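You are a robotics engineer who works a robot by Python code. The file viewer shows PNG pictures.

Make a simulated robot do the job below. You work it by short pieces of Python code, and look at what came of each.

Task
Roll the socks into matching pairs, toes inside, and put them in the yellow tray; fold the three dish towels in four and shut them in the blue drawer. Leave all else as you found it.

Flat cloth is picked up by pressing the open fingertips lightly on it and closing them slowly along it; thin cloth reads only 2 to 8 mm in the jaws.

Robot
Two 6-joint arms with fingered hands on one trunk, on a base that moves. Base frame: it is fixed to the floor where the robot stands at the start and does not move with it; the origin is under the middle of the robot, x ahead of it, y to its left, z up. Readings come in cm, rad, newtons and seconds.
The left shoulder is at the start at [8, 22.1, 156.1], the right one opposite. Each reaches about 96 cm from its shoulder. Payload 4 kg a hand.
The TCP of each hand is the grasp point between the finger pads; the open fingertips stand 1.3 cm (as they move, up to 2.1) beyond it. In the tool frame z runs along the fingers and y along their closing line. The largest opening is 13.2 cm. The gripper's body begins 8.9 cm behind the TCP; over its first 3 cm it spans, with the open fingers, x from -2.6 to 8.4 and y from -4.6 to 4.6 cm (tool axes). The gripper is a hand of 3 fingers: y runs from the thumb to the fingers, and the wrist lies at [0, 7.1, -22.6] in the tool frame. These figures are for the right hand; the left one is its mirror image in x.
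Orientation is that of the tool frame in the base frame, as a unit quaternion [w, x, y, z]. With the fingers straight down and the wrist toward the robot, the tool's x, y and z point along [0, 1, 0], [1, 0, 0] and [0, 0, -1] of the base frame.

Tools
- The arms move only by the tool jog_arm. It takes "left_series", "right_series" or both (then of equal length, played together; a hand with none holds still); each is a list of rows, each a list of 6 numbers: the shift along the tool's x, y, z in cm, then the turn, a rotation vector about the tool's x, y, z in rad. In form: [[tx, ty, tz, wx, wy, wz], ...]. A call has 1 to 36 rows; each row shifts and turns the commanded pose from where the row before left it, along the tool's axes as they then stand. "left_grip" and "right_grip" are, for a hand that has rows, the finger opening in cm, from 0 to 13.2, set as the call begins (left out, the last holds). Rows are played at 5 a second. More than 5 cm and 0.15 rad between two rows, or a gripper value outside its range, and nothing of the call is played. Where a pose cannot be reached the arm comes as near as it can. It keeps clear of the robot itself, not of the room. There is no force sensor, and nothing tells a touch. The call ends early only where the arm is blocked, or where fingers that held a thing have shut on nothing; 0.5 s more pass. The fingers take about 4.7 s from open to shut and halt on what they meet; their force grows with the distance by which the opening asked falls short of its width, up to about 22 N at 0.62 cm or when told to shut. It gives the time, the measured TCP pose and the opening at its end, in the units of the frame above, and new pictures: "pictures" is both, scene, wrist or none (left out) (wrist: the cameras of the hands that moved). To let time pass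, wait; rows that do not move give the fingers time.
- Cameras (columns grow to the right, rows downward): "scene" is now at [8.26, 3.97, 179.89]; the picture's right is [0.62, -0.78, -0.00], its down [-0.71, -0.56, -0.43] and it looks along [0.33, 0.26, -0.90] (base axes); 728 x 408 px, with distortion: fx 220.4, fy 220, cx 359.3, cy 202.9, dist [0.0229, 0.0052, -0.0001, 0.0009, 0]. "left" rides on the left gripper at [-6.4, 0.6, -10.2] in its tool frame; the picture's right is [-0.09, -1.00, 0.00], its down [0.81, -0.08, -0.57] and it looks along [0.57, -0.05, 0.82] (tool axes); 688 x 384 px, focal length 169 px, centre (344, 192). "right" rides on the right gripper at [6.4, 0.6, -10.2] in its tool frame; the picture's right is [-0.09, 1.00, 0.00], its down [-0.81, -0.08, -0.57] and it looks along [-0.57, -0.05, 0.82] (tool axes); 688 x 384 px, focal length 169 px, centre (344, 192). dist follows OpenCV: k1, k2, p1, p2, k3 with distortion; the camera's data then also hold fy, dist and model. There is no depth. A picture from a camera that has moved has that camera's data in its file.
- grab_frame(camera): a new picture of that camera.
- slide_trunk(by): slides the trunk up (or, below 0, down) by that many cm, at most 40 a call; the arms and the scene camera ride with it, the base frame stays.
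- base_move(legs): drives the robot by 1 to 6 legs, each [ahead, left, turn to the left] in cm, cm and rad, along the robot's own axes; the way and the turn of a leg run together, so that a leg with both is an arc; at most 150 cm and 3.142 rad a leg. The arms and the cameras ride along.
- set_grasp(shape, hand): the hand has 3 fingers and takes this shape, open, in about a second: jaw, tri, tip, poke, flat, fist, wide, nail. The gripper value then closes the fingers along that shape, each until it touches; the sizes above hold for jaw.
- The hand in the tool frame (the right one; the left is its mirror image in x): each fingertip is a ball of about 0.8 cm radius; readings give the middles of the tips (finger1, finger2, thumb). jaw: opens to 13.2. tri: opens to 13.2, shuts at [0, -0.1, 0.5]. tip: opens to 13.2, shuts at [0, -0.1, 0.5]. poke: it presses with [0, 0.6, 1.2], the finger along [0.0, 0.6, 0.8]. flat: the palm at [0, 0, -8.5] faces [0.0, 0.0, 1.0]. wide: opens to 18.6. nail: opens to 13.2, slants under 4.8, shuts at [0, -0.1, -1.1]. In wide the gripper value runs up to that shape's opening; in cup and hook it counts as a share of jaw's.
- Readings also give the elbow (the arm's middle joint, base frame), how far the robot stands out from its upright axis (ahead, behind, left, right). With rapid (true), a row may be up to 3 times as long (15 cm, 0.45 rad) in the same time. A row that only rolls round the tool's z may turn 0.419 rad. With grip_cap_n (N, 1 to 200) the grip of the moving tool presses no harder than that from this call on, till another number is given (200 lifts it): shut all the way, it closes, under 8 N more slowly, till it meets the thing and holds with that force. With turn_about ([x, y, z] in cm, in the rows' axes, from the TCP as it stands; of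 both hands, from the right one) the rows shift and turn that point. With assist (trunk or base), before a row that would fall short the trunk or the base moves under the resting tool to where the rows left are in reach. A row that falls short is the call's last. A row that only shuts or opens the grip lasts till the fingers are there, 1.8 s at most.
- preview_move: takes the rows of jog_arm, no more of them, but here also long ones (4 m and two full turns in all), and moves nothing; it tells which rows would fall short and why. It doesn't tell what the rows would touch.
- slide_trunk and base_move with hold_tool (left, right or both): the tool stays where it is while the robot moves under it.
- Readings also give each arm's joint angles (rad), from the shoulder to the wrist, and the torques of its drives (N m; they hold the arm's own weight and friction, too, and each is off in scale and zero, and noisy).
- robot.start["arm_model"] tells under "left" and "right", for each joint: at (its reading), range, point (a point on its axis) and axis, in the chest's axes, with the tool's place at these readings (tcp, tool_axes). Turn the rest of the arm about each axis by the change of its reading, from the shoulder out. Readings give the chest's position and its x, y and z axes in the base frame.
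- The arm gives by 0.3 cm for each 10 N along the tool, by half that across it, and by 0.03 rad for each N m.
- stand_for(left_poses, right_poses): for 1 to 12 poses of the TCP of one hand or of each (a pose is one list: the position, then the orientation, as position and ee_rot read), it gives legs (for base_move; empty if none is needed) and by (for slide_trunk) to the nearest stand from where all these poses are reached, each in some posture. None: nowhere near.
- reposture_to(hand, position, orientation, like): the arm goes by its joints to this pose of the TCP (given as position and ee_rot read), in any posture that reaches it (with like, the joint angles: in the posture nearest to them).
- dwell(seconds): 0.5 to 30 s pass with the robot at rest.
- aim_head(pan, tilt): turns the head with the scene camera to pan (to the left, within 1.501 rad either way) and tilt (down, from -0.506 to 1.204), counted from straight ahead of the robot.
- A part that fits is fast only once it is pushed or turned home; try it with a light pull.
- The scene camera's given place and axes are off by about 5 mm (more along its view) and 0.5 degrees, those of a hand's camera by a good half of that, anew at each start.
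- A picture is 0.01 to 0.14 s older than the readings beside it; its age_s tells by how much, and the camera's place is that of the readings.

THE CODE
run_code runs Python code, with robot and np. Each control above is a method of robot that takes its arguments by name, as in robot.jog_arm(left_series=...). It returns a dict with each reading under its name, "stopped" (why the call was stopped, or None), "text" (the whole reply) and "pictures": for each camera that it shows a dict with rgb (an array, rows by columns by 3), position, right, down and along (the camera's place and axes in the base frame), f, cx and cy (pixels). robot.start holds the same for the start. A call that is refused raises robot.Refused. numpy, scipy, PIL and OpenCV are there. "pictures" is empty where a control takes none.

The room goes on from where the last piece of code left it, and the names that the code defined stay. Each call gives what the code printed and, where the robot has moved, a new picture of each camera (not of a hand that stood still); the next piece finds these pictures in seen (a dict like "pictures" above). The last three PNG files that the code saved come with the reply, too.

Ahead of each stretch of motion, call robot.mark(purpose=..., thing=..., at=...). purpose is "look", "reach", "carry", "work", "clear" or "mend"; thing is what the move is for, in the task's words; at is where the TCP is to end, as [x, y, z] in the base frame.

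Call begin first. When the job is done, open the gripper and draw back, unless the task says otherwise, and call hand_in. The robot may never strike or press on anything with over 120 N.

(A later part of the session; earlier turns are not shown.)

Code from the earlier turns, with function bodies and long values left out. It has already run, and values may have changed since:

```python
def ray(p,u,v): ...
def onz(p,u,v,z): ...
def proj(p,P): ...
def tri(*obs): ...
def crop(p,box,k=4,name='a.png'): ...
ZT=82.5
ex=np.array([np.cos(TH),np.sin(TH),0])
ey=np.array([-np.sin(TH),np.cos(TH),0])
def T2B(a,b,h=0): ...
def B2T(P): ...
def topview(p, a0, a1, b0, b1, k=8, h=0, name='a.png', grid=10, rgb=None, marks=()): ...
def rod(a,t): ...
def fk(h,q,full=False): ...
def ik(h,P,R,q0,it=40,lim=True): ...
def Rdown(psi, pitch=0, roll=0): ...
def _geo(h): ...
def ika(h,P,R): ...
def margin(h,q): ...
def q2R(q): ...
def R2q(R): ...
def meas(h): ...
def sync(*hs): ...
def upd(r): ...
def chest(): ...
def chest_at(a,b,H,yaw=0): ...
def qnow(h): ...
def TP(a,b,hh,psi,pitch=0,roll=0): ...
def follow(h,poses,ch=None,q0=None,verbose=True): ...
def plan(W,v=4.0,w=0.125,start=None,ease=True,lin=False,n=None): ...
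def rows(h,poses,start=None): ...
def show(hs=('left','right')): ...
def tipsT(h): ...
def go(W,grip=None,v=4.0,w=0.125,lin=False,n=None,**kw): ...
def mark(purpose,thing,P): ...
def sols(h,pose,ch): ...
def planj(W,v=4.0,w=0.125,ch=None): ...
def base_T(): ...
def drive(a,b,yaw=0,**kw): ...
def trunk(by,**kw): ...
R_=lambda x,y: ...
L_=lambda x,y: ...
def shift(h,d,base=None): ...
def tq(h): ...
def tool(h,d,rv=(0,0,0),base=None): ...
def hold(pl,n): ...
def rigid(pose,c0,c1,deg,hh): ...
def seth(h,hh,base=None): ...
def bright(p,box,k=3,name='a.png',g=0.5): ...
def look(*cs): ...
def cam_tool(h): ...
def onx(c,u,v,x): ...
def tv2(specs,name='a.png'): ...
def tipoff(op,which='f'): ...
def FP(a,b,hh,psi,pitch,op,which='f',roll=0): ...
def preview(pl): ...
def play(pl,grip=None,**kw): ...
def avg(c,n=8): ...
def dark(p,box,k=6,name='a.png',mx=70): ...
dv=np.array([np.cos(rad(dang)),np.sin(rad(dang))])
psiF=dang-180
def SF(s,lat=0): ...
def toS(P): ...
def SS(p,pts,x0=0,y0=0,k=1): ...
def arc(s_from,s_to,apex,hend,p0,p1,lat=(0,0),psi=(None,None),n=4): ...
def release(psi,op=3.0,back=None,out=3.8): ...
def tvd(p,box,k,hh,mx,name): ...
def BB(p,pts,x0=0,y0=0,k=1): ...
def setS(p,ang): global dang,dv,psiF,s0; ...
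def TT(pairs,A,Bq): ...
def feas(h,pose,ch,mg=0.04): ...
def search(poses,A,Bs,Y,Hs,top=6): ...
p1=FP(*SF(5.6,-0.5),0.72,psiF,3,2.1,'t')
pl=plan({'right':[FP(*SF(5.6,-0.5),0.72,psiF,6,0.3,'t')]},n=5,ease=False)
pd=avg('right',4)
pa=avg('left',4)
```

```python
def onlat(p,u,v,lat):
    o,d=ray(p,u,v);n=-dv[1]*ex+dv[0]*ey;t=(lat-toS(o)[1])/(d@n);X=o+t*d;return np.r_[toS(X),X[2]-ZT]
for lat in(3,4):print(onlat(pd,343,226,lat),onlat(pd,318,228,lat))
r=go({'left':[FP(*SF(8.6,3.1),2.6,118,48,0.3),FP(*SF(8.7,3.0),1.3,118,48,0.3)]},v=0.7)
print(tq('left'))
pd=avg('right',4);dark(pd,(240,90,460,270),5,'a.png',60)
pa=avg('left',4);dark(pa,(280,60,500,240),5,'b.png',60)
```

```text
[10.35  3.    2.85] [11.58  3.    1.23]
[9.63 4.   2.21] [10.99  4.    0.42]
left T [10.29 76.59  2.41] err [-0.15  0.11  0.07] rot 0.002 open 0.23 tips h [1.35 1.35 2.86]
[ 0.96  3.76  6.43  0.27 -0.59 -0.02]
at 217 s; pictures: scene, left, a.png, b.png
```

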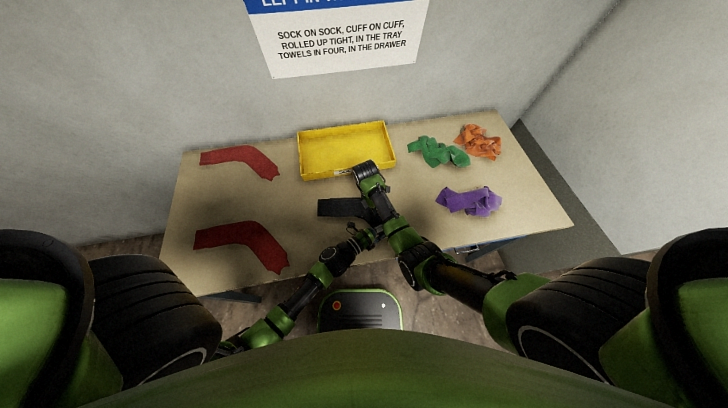

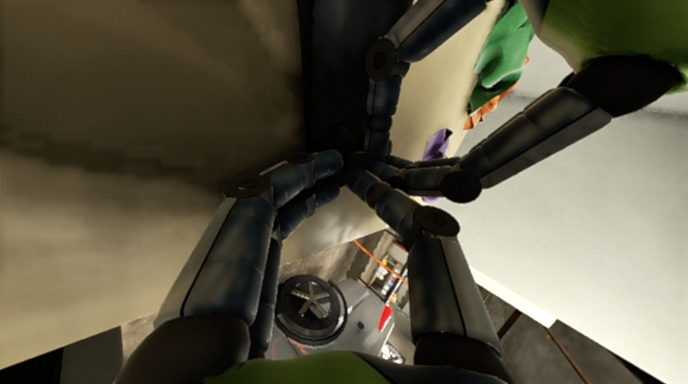

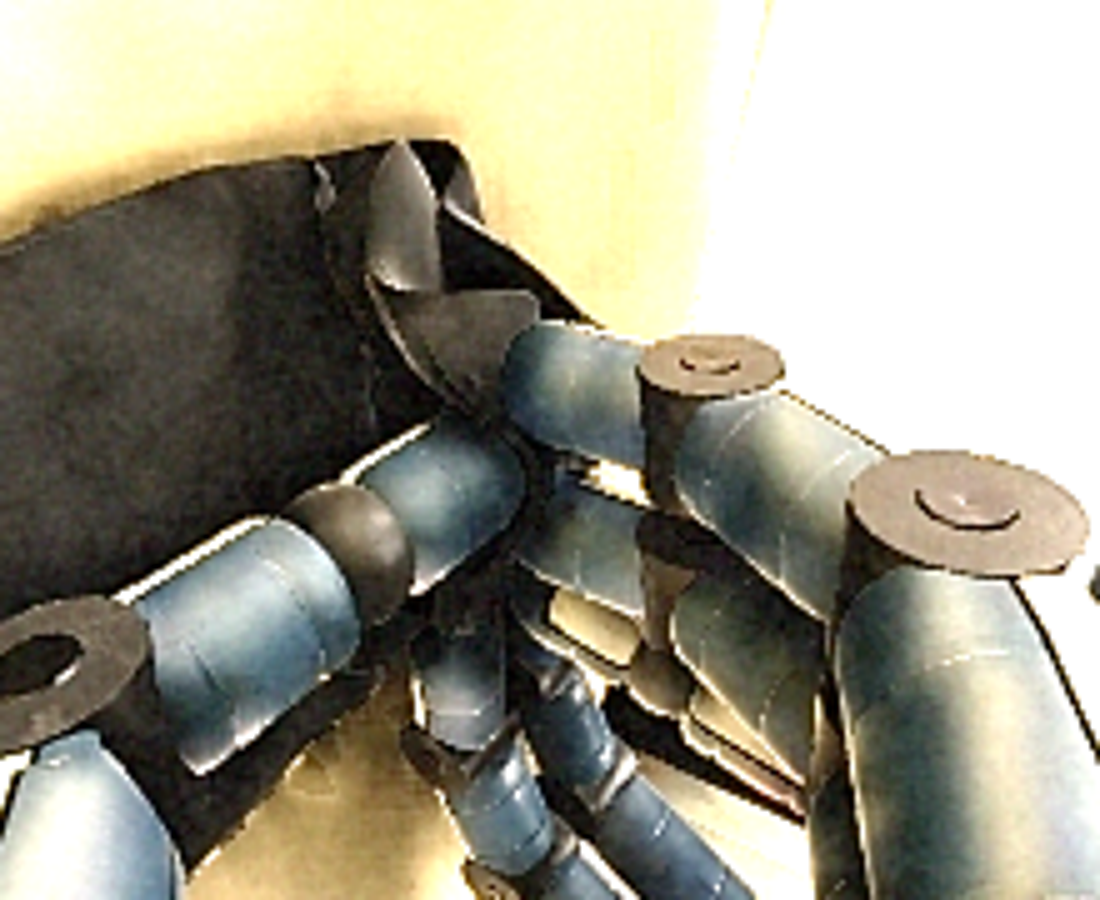

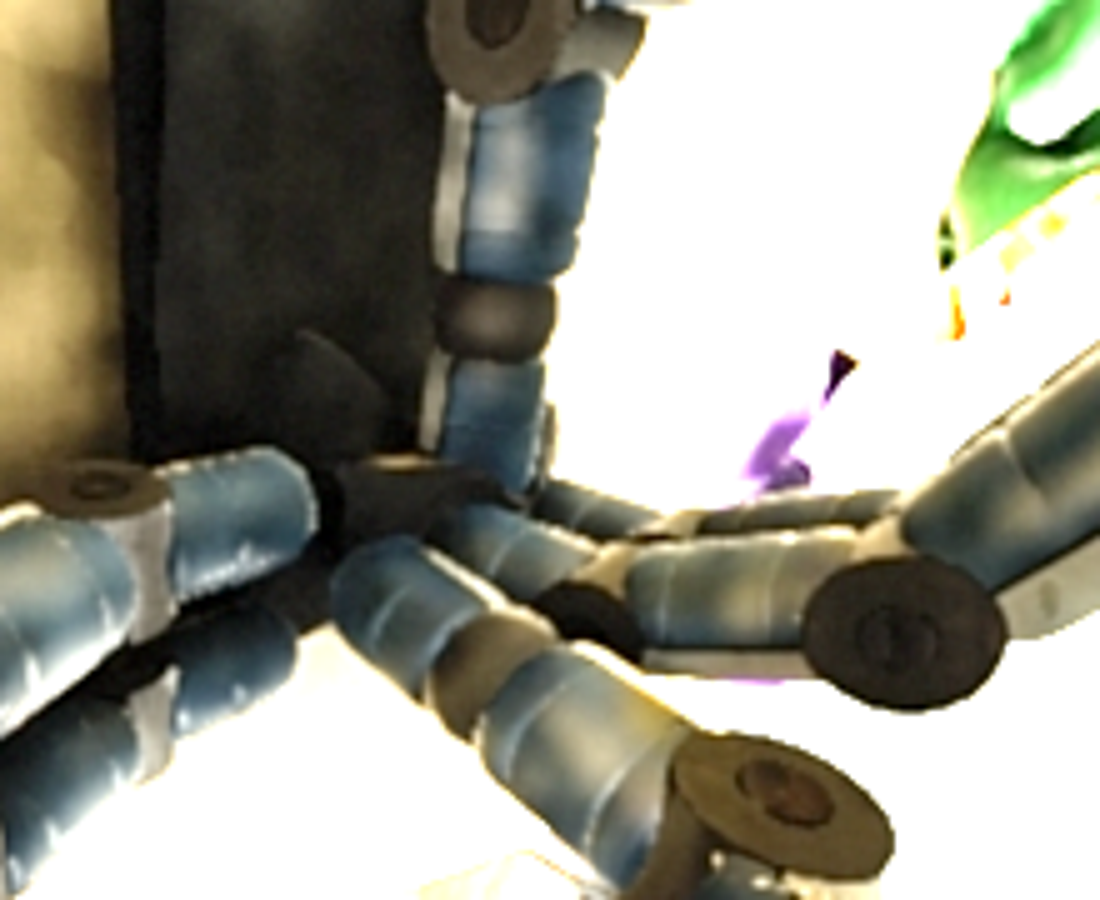

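```python
pl=plan({'right':[FP(*SF(10.2,-1.0),2.0,psiF,-53,1.4,'t')]},n=5,ease=False)
play(pl,grip={'right':1.6},quiet=True)
r=go({'right':[FP(*SF(13.5,-1.6),2.3,psiF,-50,1.6,'t'),FP(*SF(14.5,-4),6,psiF,-35,1.6,'t'),TP(*SF(7,-4.5),7.5,psiF,18)]},v=[1.0,1.5,2.2])
pd=avg('right',4);dark(pd,(240,70,460,250),5,'a.png',60)
pa=avg('left',4);dark(pa,(280,60,500,240),5,'b.png',60)
```

```text
right T [12.31 69.28  7.46] err [-0.06 -0.   -0.04] rot 0.004 open 1.64 tips h [6.47 6.54 7.61]
at 226 s; pictures: scene, right, a.png, b.png
```

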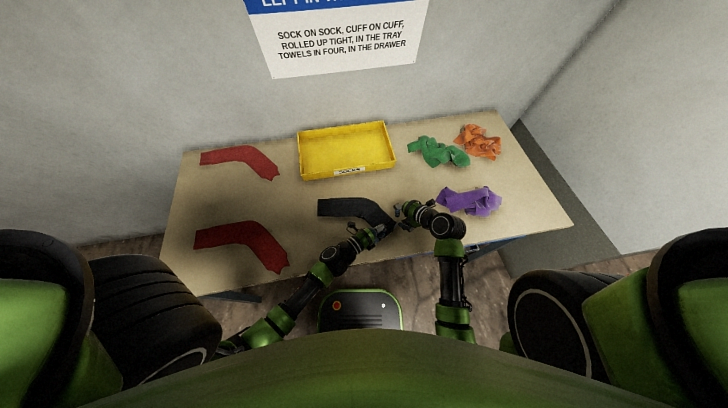

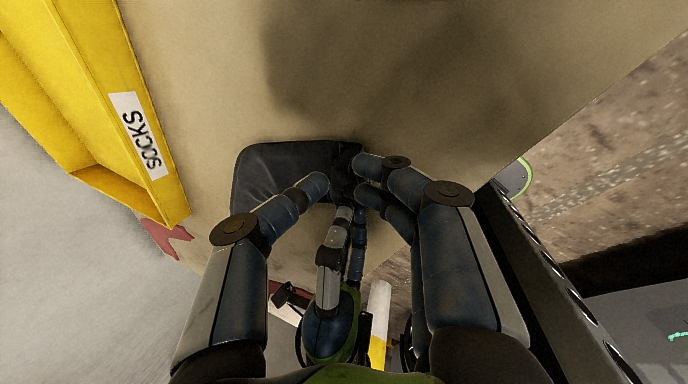

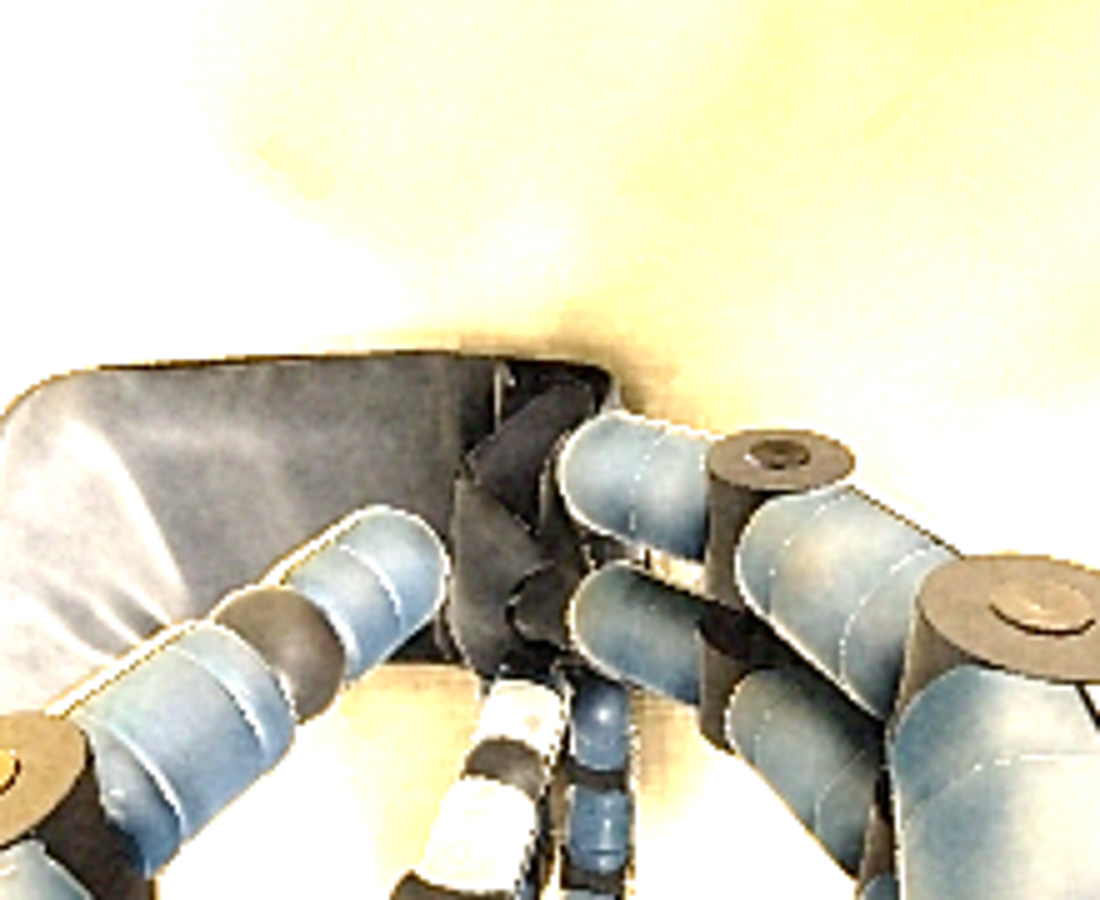

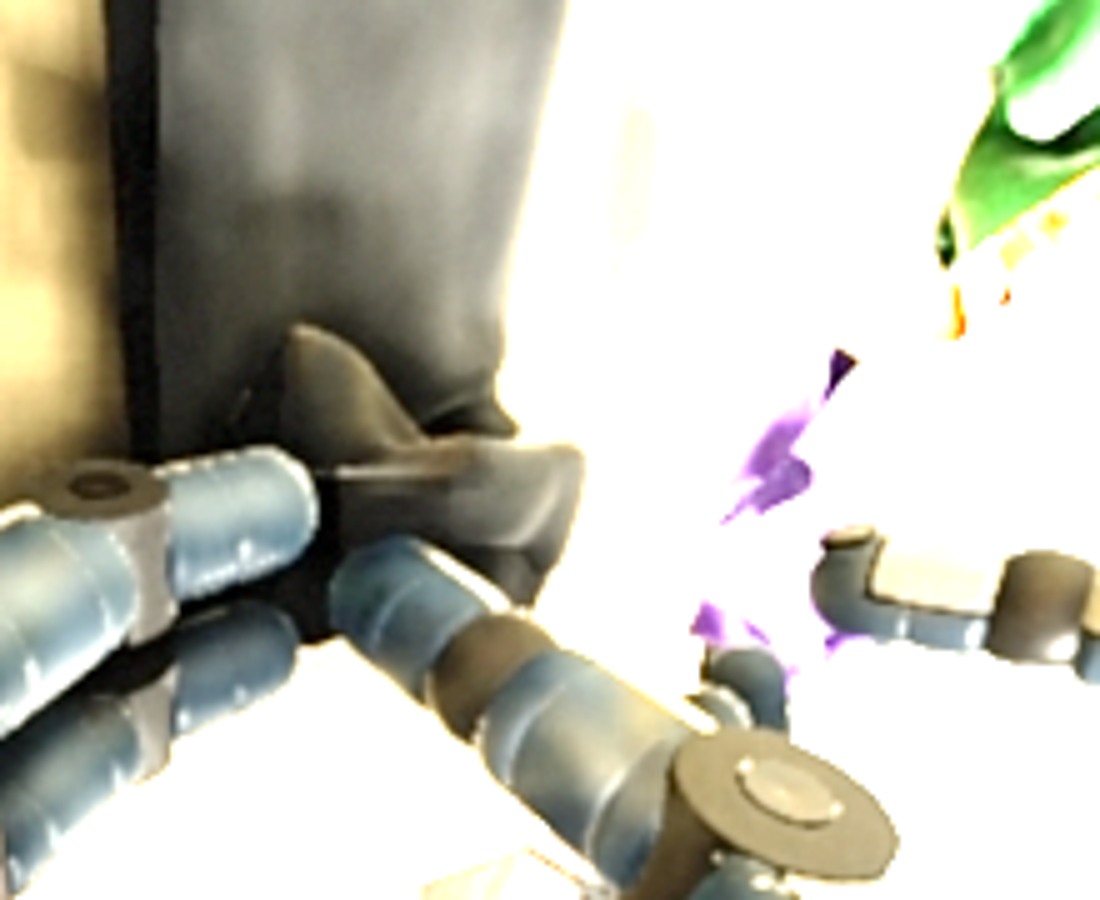

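```python
SS(pd,[('Rfar',610,375,.6),('front',455,480,2),('topripple',500,365,.6)],240,70,5)
r=go({'right':[FP(*SF(3.2,-2.0),3.2,psiF,36,3.2),FP(*SF(3.8,-1.4),0.7,psiF,40,3.2)]},v=[1.6,1.0],grip={'right':3.2})
pe=avg('right',6);dark(pe,(240,70,460,250),5,'a.png',60)
pa=avg('left',4);dark(pa,(280,60,500,240),5,'b.png',60)
```

```text
Rfar 0.6 [ 7.28 -4.77]
front 2 [10.4 -2.9]
topripple 0.6 [ 9.64 -4.93]
right hand would fall short: row 4, 5, 6, 7 (row 4: the arm would meet the robot's body; short by 0.9 cm and 0.07 rad; the last pose is in reach with the trunk moved by 10.0 cm; with assist the robot looks for a place from which the rows are in reach)
right n 7 margins [1.62 0.58 0.4  1.35 1.02 0.81] maxstep 0.23 end [ 0.24 -0.57  1.94  1.51 -0.9   1.45] min|q6| 0.90
Traceback (most recent call last):
  File "code79", line 2, in <module>
    r=go({'right':[FP(*SF(3.2,-2.0),3.2,psiF,36,3.2),FP(*SF(3.8,-1.4),0.7,psiF,40,3.2)]},v=[1.6,1.0],grip={'right':3.2})
  File "code8", line 88, in go
    def go(W,grip=None,v=4.0,w=0.125,lin=False,n=None,**kw): return play(plan(W,v,w,lin=lin,n=n),grip,**kw)
                                                                    ~~~~^^^^^^^^^^^^^^^^^^^^^^^^^^^^^^^^^^^
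  File "code31", line 12, in play
    raise RuntimeError('preview says short')
RuntimeError: preview says short
at 226 s; pictures: scene
```

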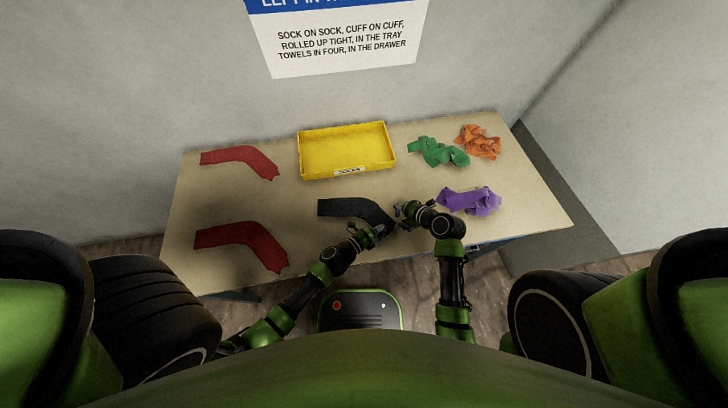

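```python
for s_,lat,psi,pit in[(5.3,-1.3,psiF,38),(5.3,-1.3,psiF,33),(5.3,-1.3,psiF-4,38),(6.5,-1.3,psiF,40),(8,-1.3,psiF,42)]:
    p=FP(*SF(s_,lat),0.6,psi,pit,3.0);print(s_,psi,pit,preview({'right':[p]}),feas('right',p,chest()))
```

```text
5.3 -152 38 True 0.08789855443814894
5.3 -152 33 True 0.18264415521933905
5.3 -156 38 True 0.16792901144946626
6.5 -152 40 True 0.13979984154335484
8 -152 42 True 0.20633062686919673
at 226 s; pictures: scene
```

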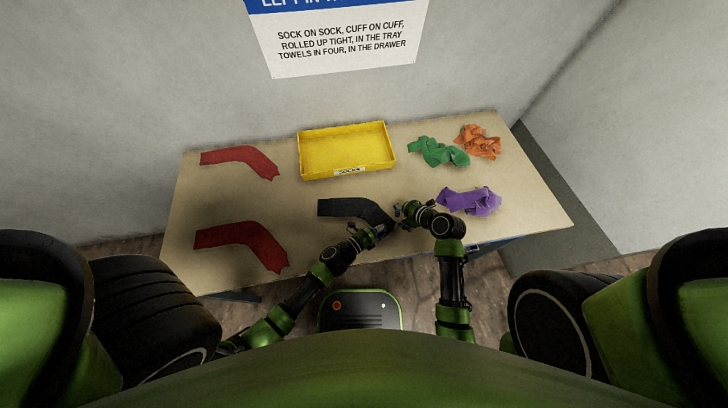

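```python
r=go({'right':[FP(*SF(4.6,-1.7),3.4,psiF-2,28,3.2),FP(*SF(5.0,-1.4),0.7,psiF-2,35,3.2)]},v=[1.6,1.0],grip={'right':3.2})
pe=avg('right',6);dark(pe,(240,70,460,250),5,'a.png',60)
pa=avg('left',4);dark(pa,(280,60,500,240),5,'b.png',60)
```

```text
right T [10.58 71.81  2.53] err [-0.05  0.    0.04] rot 0.001 open 3.2 tips h [0.68 0.78 3.62]
at 228 s; pictures: scene, right, a.png, b.png
```

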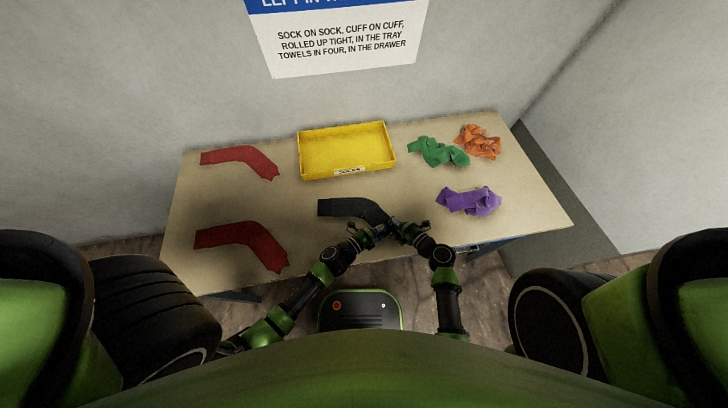

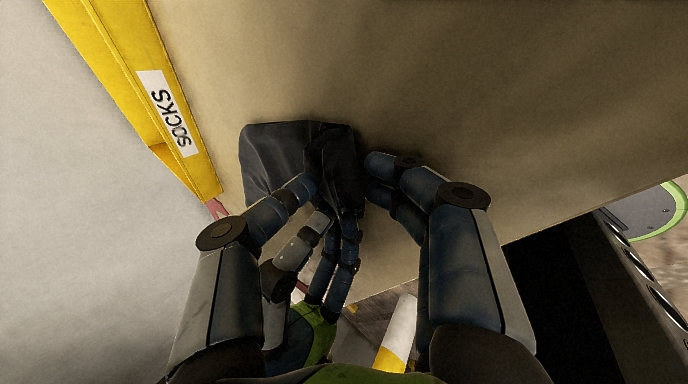

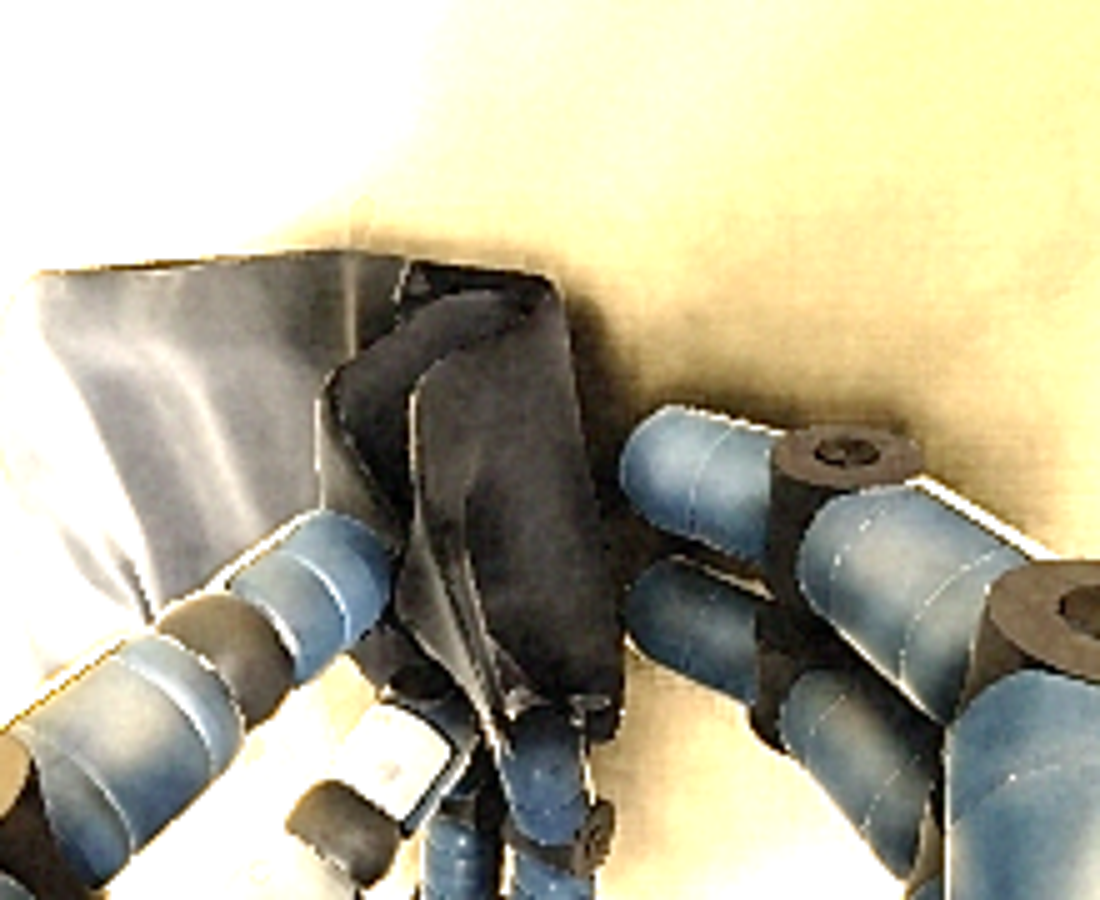

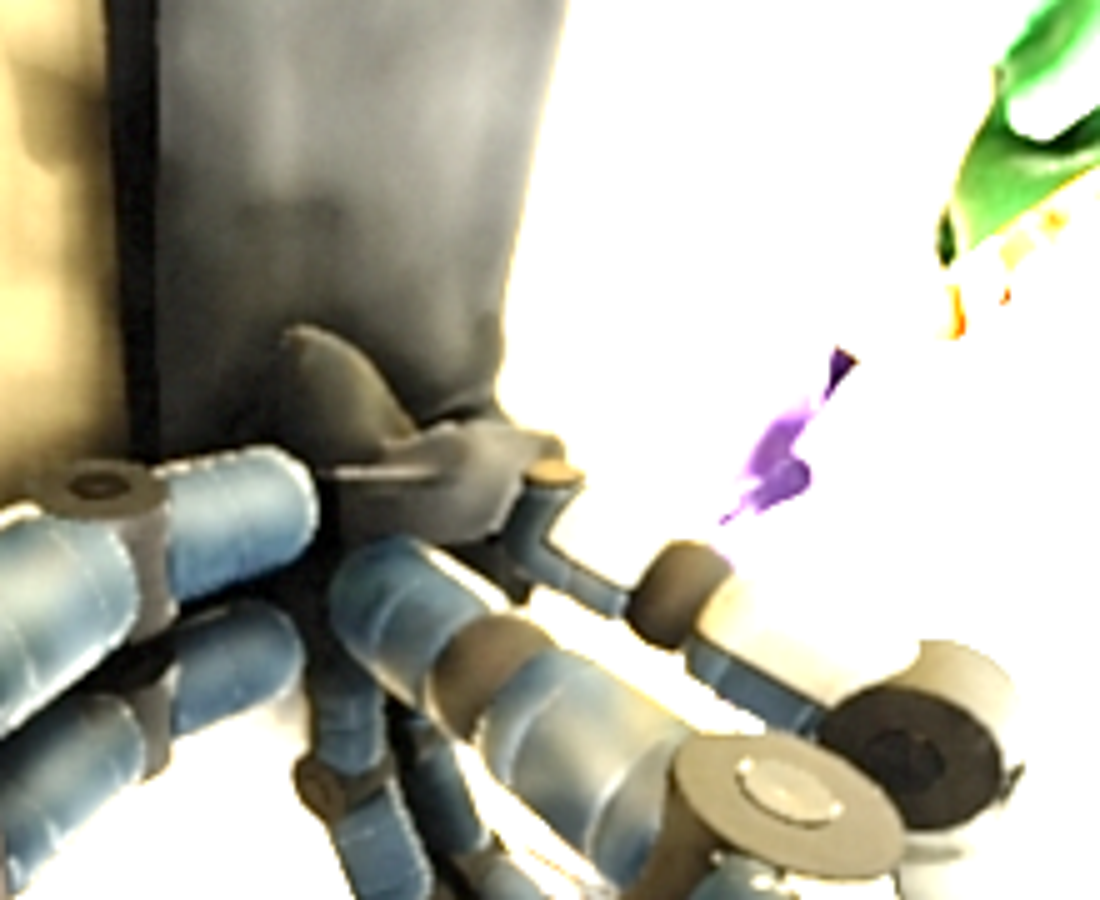

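```python
go({'right':[FP(*SF(6.5,-1.4),0.55,psiF-1,35,3.2)]},v=0.6,quiet=True)
pl=plan({'right':[FP(*SF(7.9,-1.3),0.55,psiF,42,0.4)]},n=7,ease=False,lin=True)
r=play(hold(pl,2),grip={'right':0});print(tq('right'))
pe=avg('right',4);dark(pe,(240,70,460,250),5,'a.png',60)
r=go({'left':[FP(*SF(8.7,3.6),3.4,118,48,0.3),FP(*SF(10,10),5.5,118,48,0.3)]},v=[1.2,2])
pe=avg('right',4);dark(pe,(240,70,460,250),5,'b.png',60)
pa=avg('left',4);dark(pa,(280,60,500,240),5,'c.png',60)
```

```text
right T [11.96 72.72  1.62] err [-0.03 -0.    0.03] rot 0.004 open 0.0 tips h [0.68 0.72 1.93]
[-1.28  0.11  6.68  0.63  0.03 -0.01]
left T [ 8.22 83.28  6.6 ] err [-0.1  -0.    0.06] rot 0.003 open 0.31 tips h [5.55 5.54 7.15]
at 234 s; pictures: scene, right, left, a.png, b.png, c.png
```

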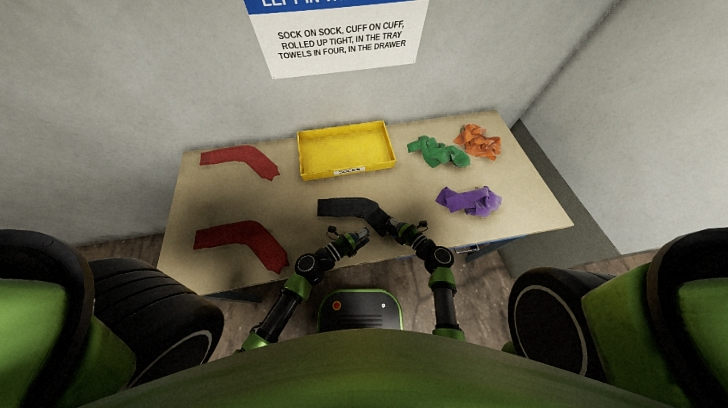

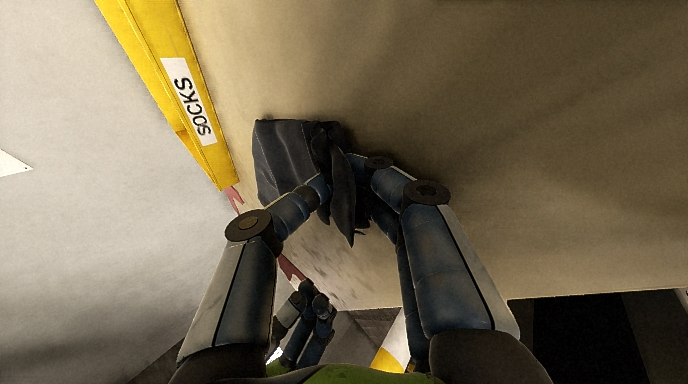

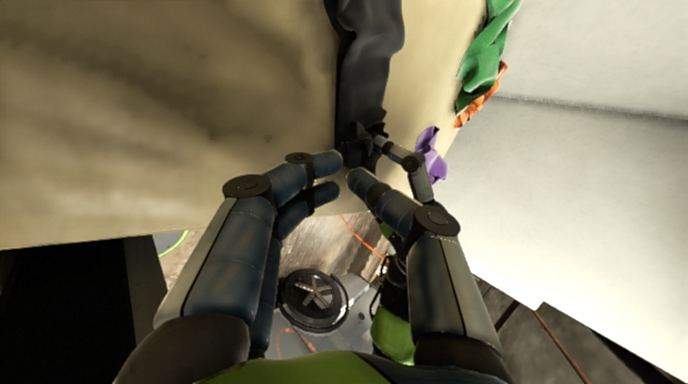

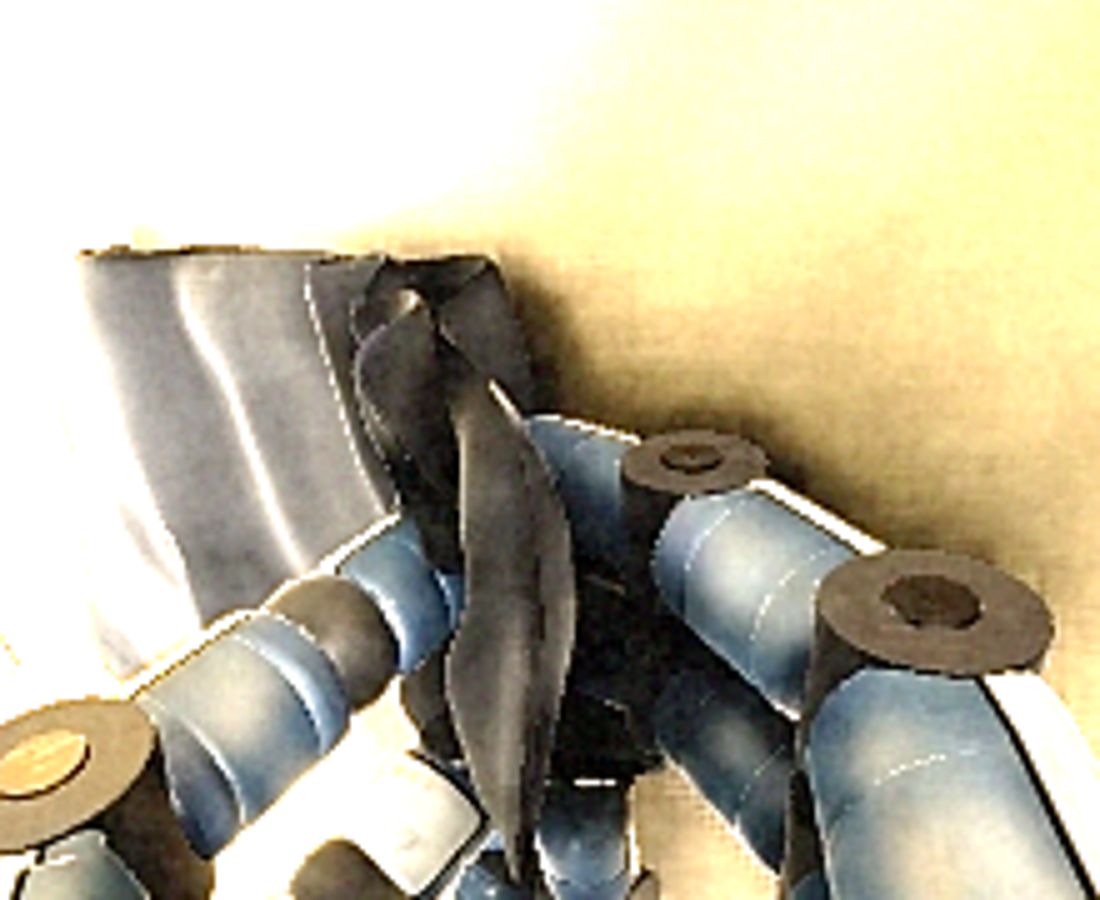

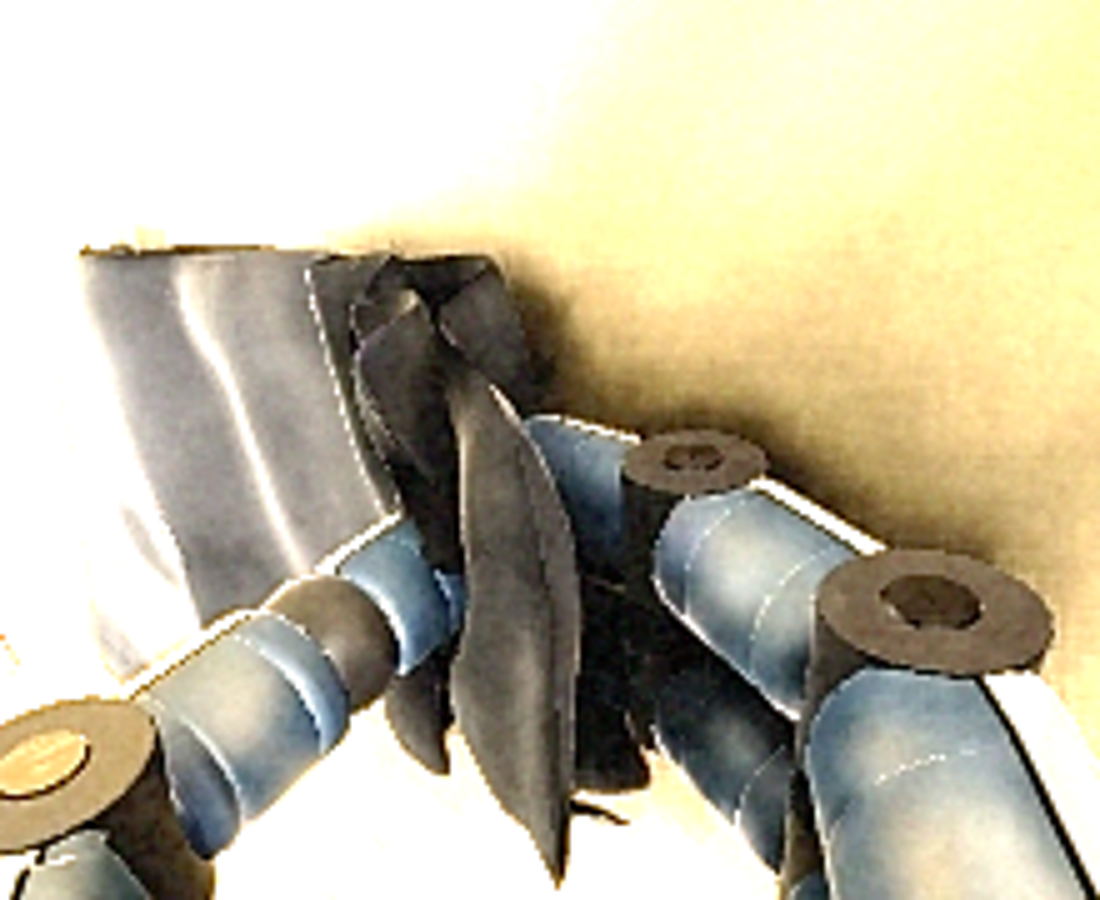

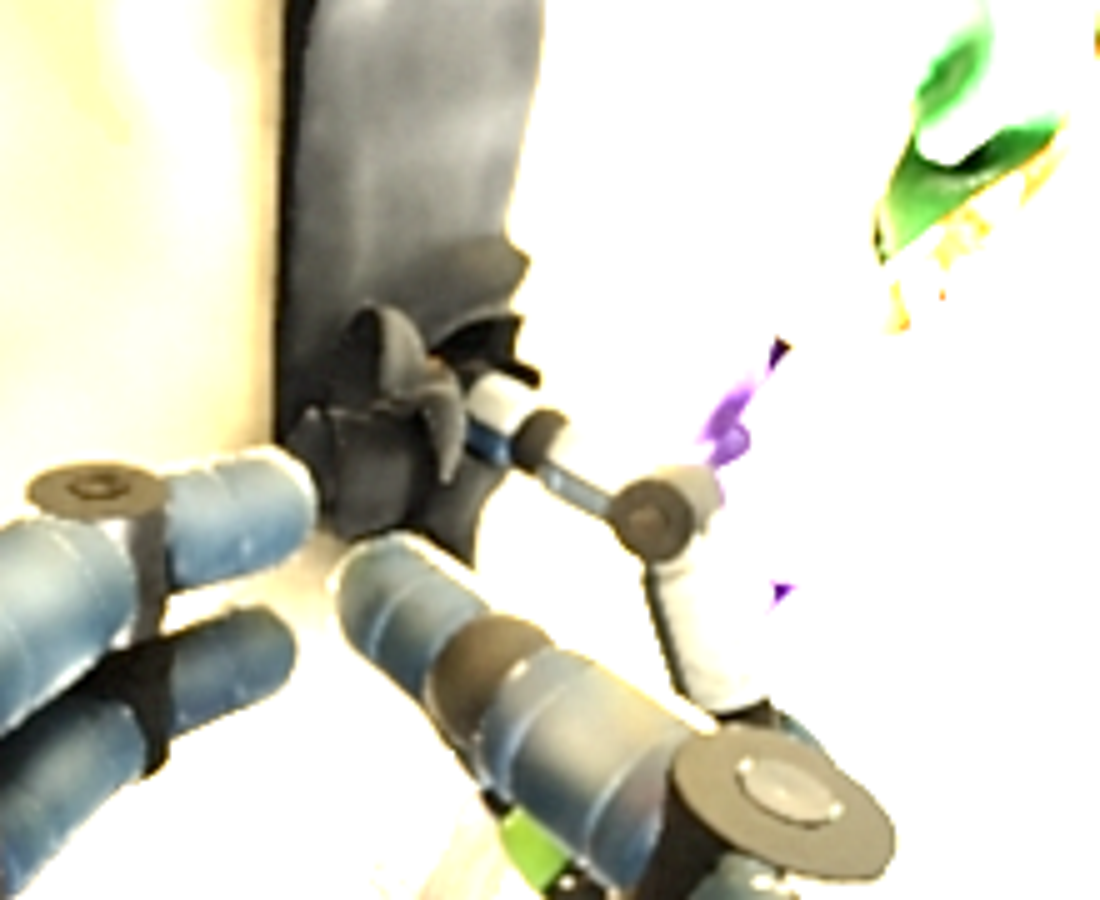

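```python
mark('work','black socks',T2B(*SF(11.6),2.9))
r=go({'right':arc(8.3,11.8,4.0,2.8,42,-55,(-1.3,-1.0),n=6)},v=1.2)
pe=avg('right',4);dark(pe,(240,70,460,250),5,'a.png',60)
pa=avg('left',4);dark(pa,(280,60,500,240),5,'b.png',60)
```

```text
right T [14.91 74.72  2.79] err [-0.04  0.08 -0.01] rot 0.003 open 0.0 tips h [2.96 3.03 1.87]
at 238 s; pictures: scene, right, a.png, b.png
```

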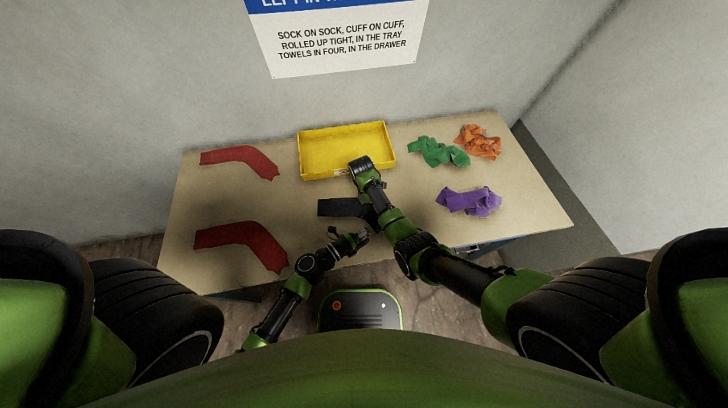

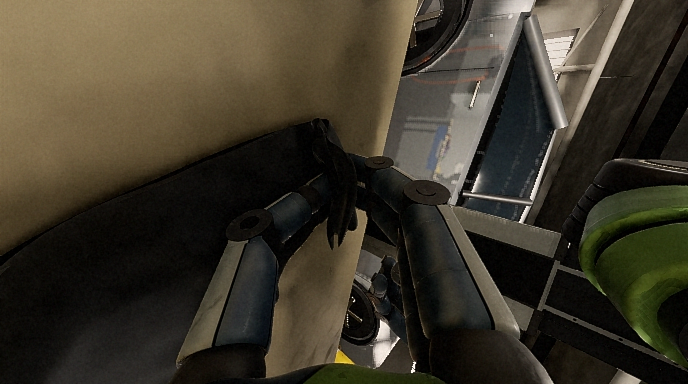

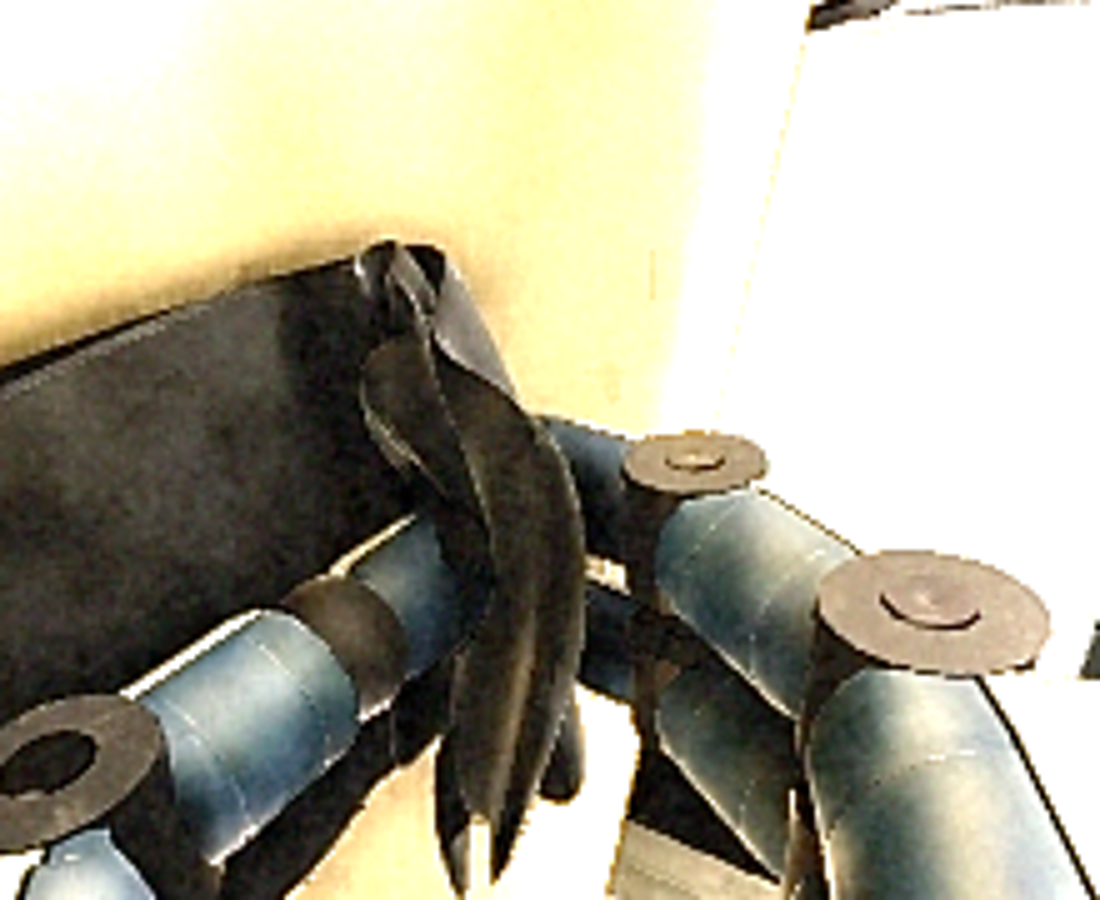

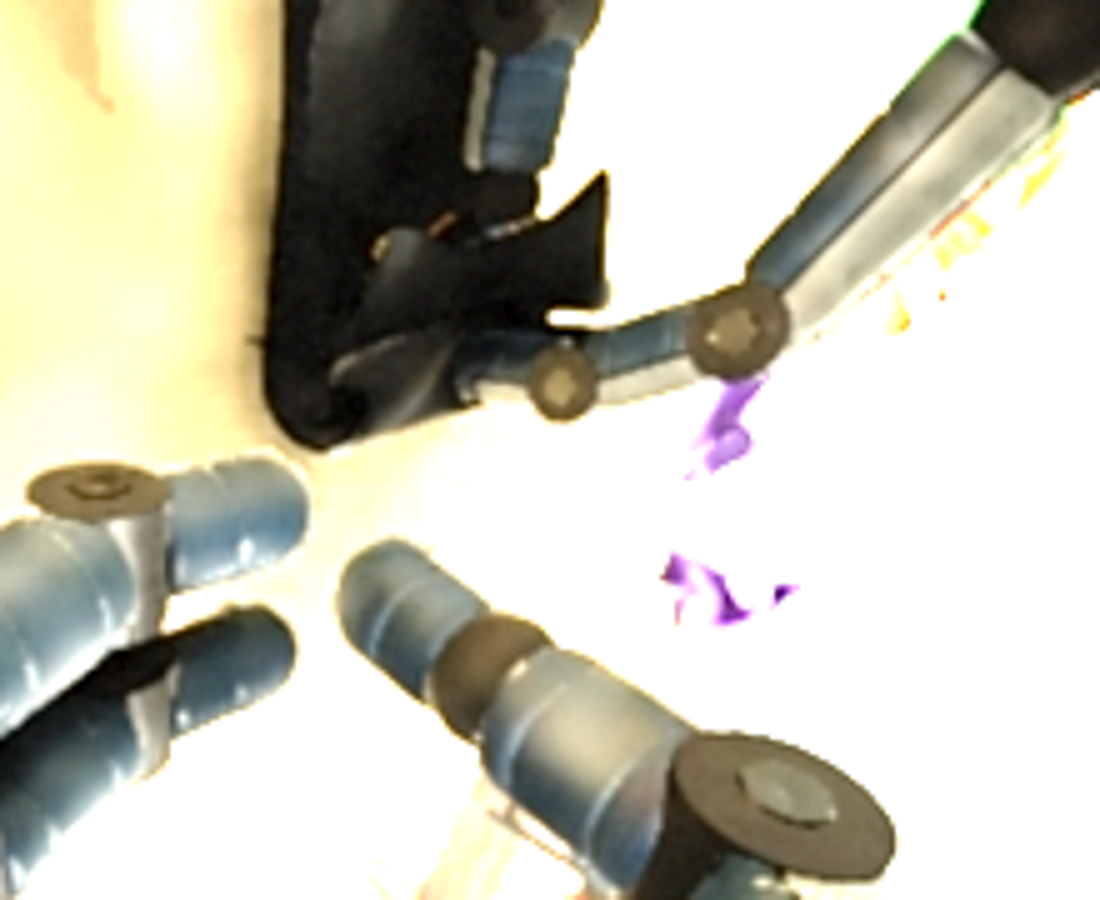

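```python
go({'right':[TP(*SF(10.3,-1),3.3,psiF,-55),TP(*SF(9.0,-1),2.75,psiF,-55)]},v=0.8,quiet=True)
pe=avg('right',4);dark(pe,(240,70,460,250),5,'a.png',60)
pa=avg('left',4);dark(pa,(280,60,500,240),5,'b.png',60)
for u,v in[(267,400),(320,448)]:print(onlat(pa,280+u/5,60+v/5,4))
```

```text
[10.05  4.   -0.28]
[9.48 4.   1.41]
at 240 s; pictures: scene, right, a.png, b.png
```

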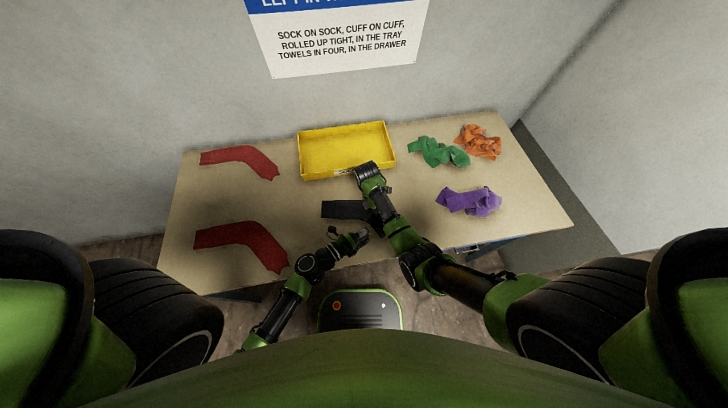

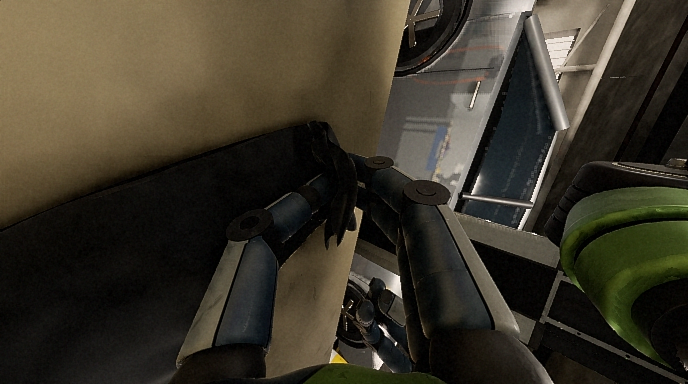

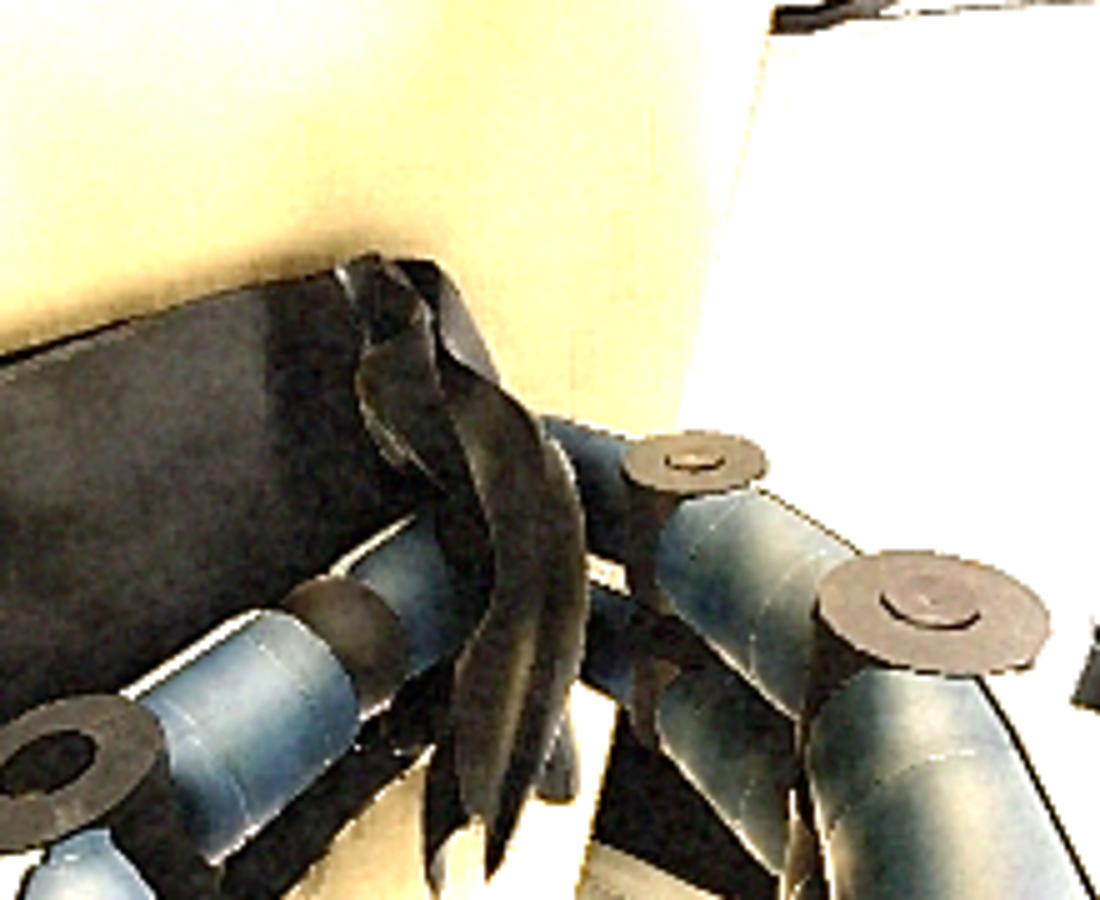

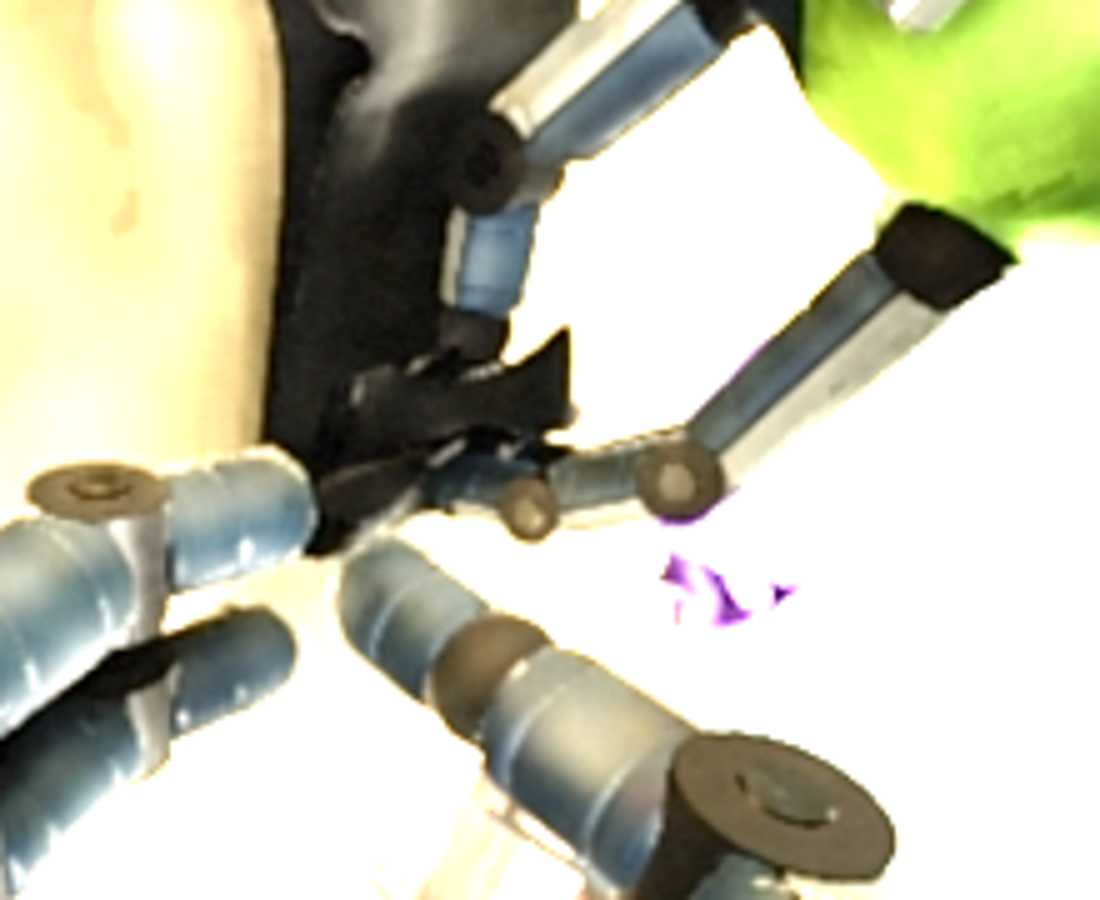

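```python
for u,v in[(310,550),(320,470),(350,395),(565,330),(570,420)]:print(onlat(pa,280+u/5,60+v/5,3.5))
go({'left':[FP(*SF(9.0,6),6,118,48,0.3),FP(*SF(9.0,3.3),4.8,118,48,0.3),FP(*SF(9.5,2.9),1.35,118,48,0.3)]},v=[2,1.2,0.8],quiet=True)
print(tq('left'))
pa=avg('left',4);dark(pa,(280,60,500,240),5,'c.png',60)
pl=plan({'right':[FP(*SF(9.9,-1.2),2.0,psiF,-53,1.4,'t')]},n=5,ease=False)
play(pl,grip={'right':1.6},quiet=True)
r=go({'right':[FP(*SF(15,-1.8),2.1,psiF,-50,1.6,'t'),FP(*SF(17,-3.5),6,psiF,-35,1.6,'t'),TP(*SF(6.5,-3),8.3,psiF,18)]},v=[1.0,1.5,2.2])
pd=avg('right',4);dark(pd,(240,70,460,250),5,'a.png',60)
pa=avg('left',4);dark(pa,(280,60,500,240),5,'b.png',60)
```

```text
[6.62 3.5  0.99]
[8.72 3.5  1.05]
[10.64  3.5   1.68]
[13.04  3.5   6.16]
[11.63  3.5   6.67]
[-0.09  2.84  6.36  0.32 -0.49  0.07]
right T [11.19 70.37  8.35] err [-0.03 -0.    0.05] rot 0.006 open 1.64 tips h [7.37 7.36 8.53]
at 249 s; pictures: scene, right, left, c.png, a.png, b.png
```

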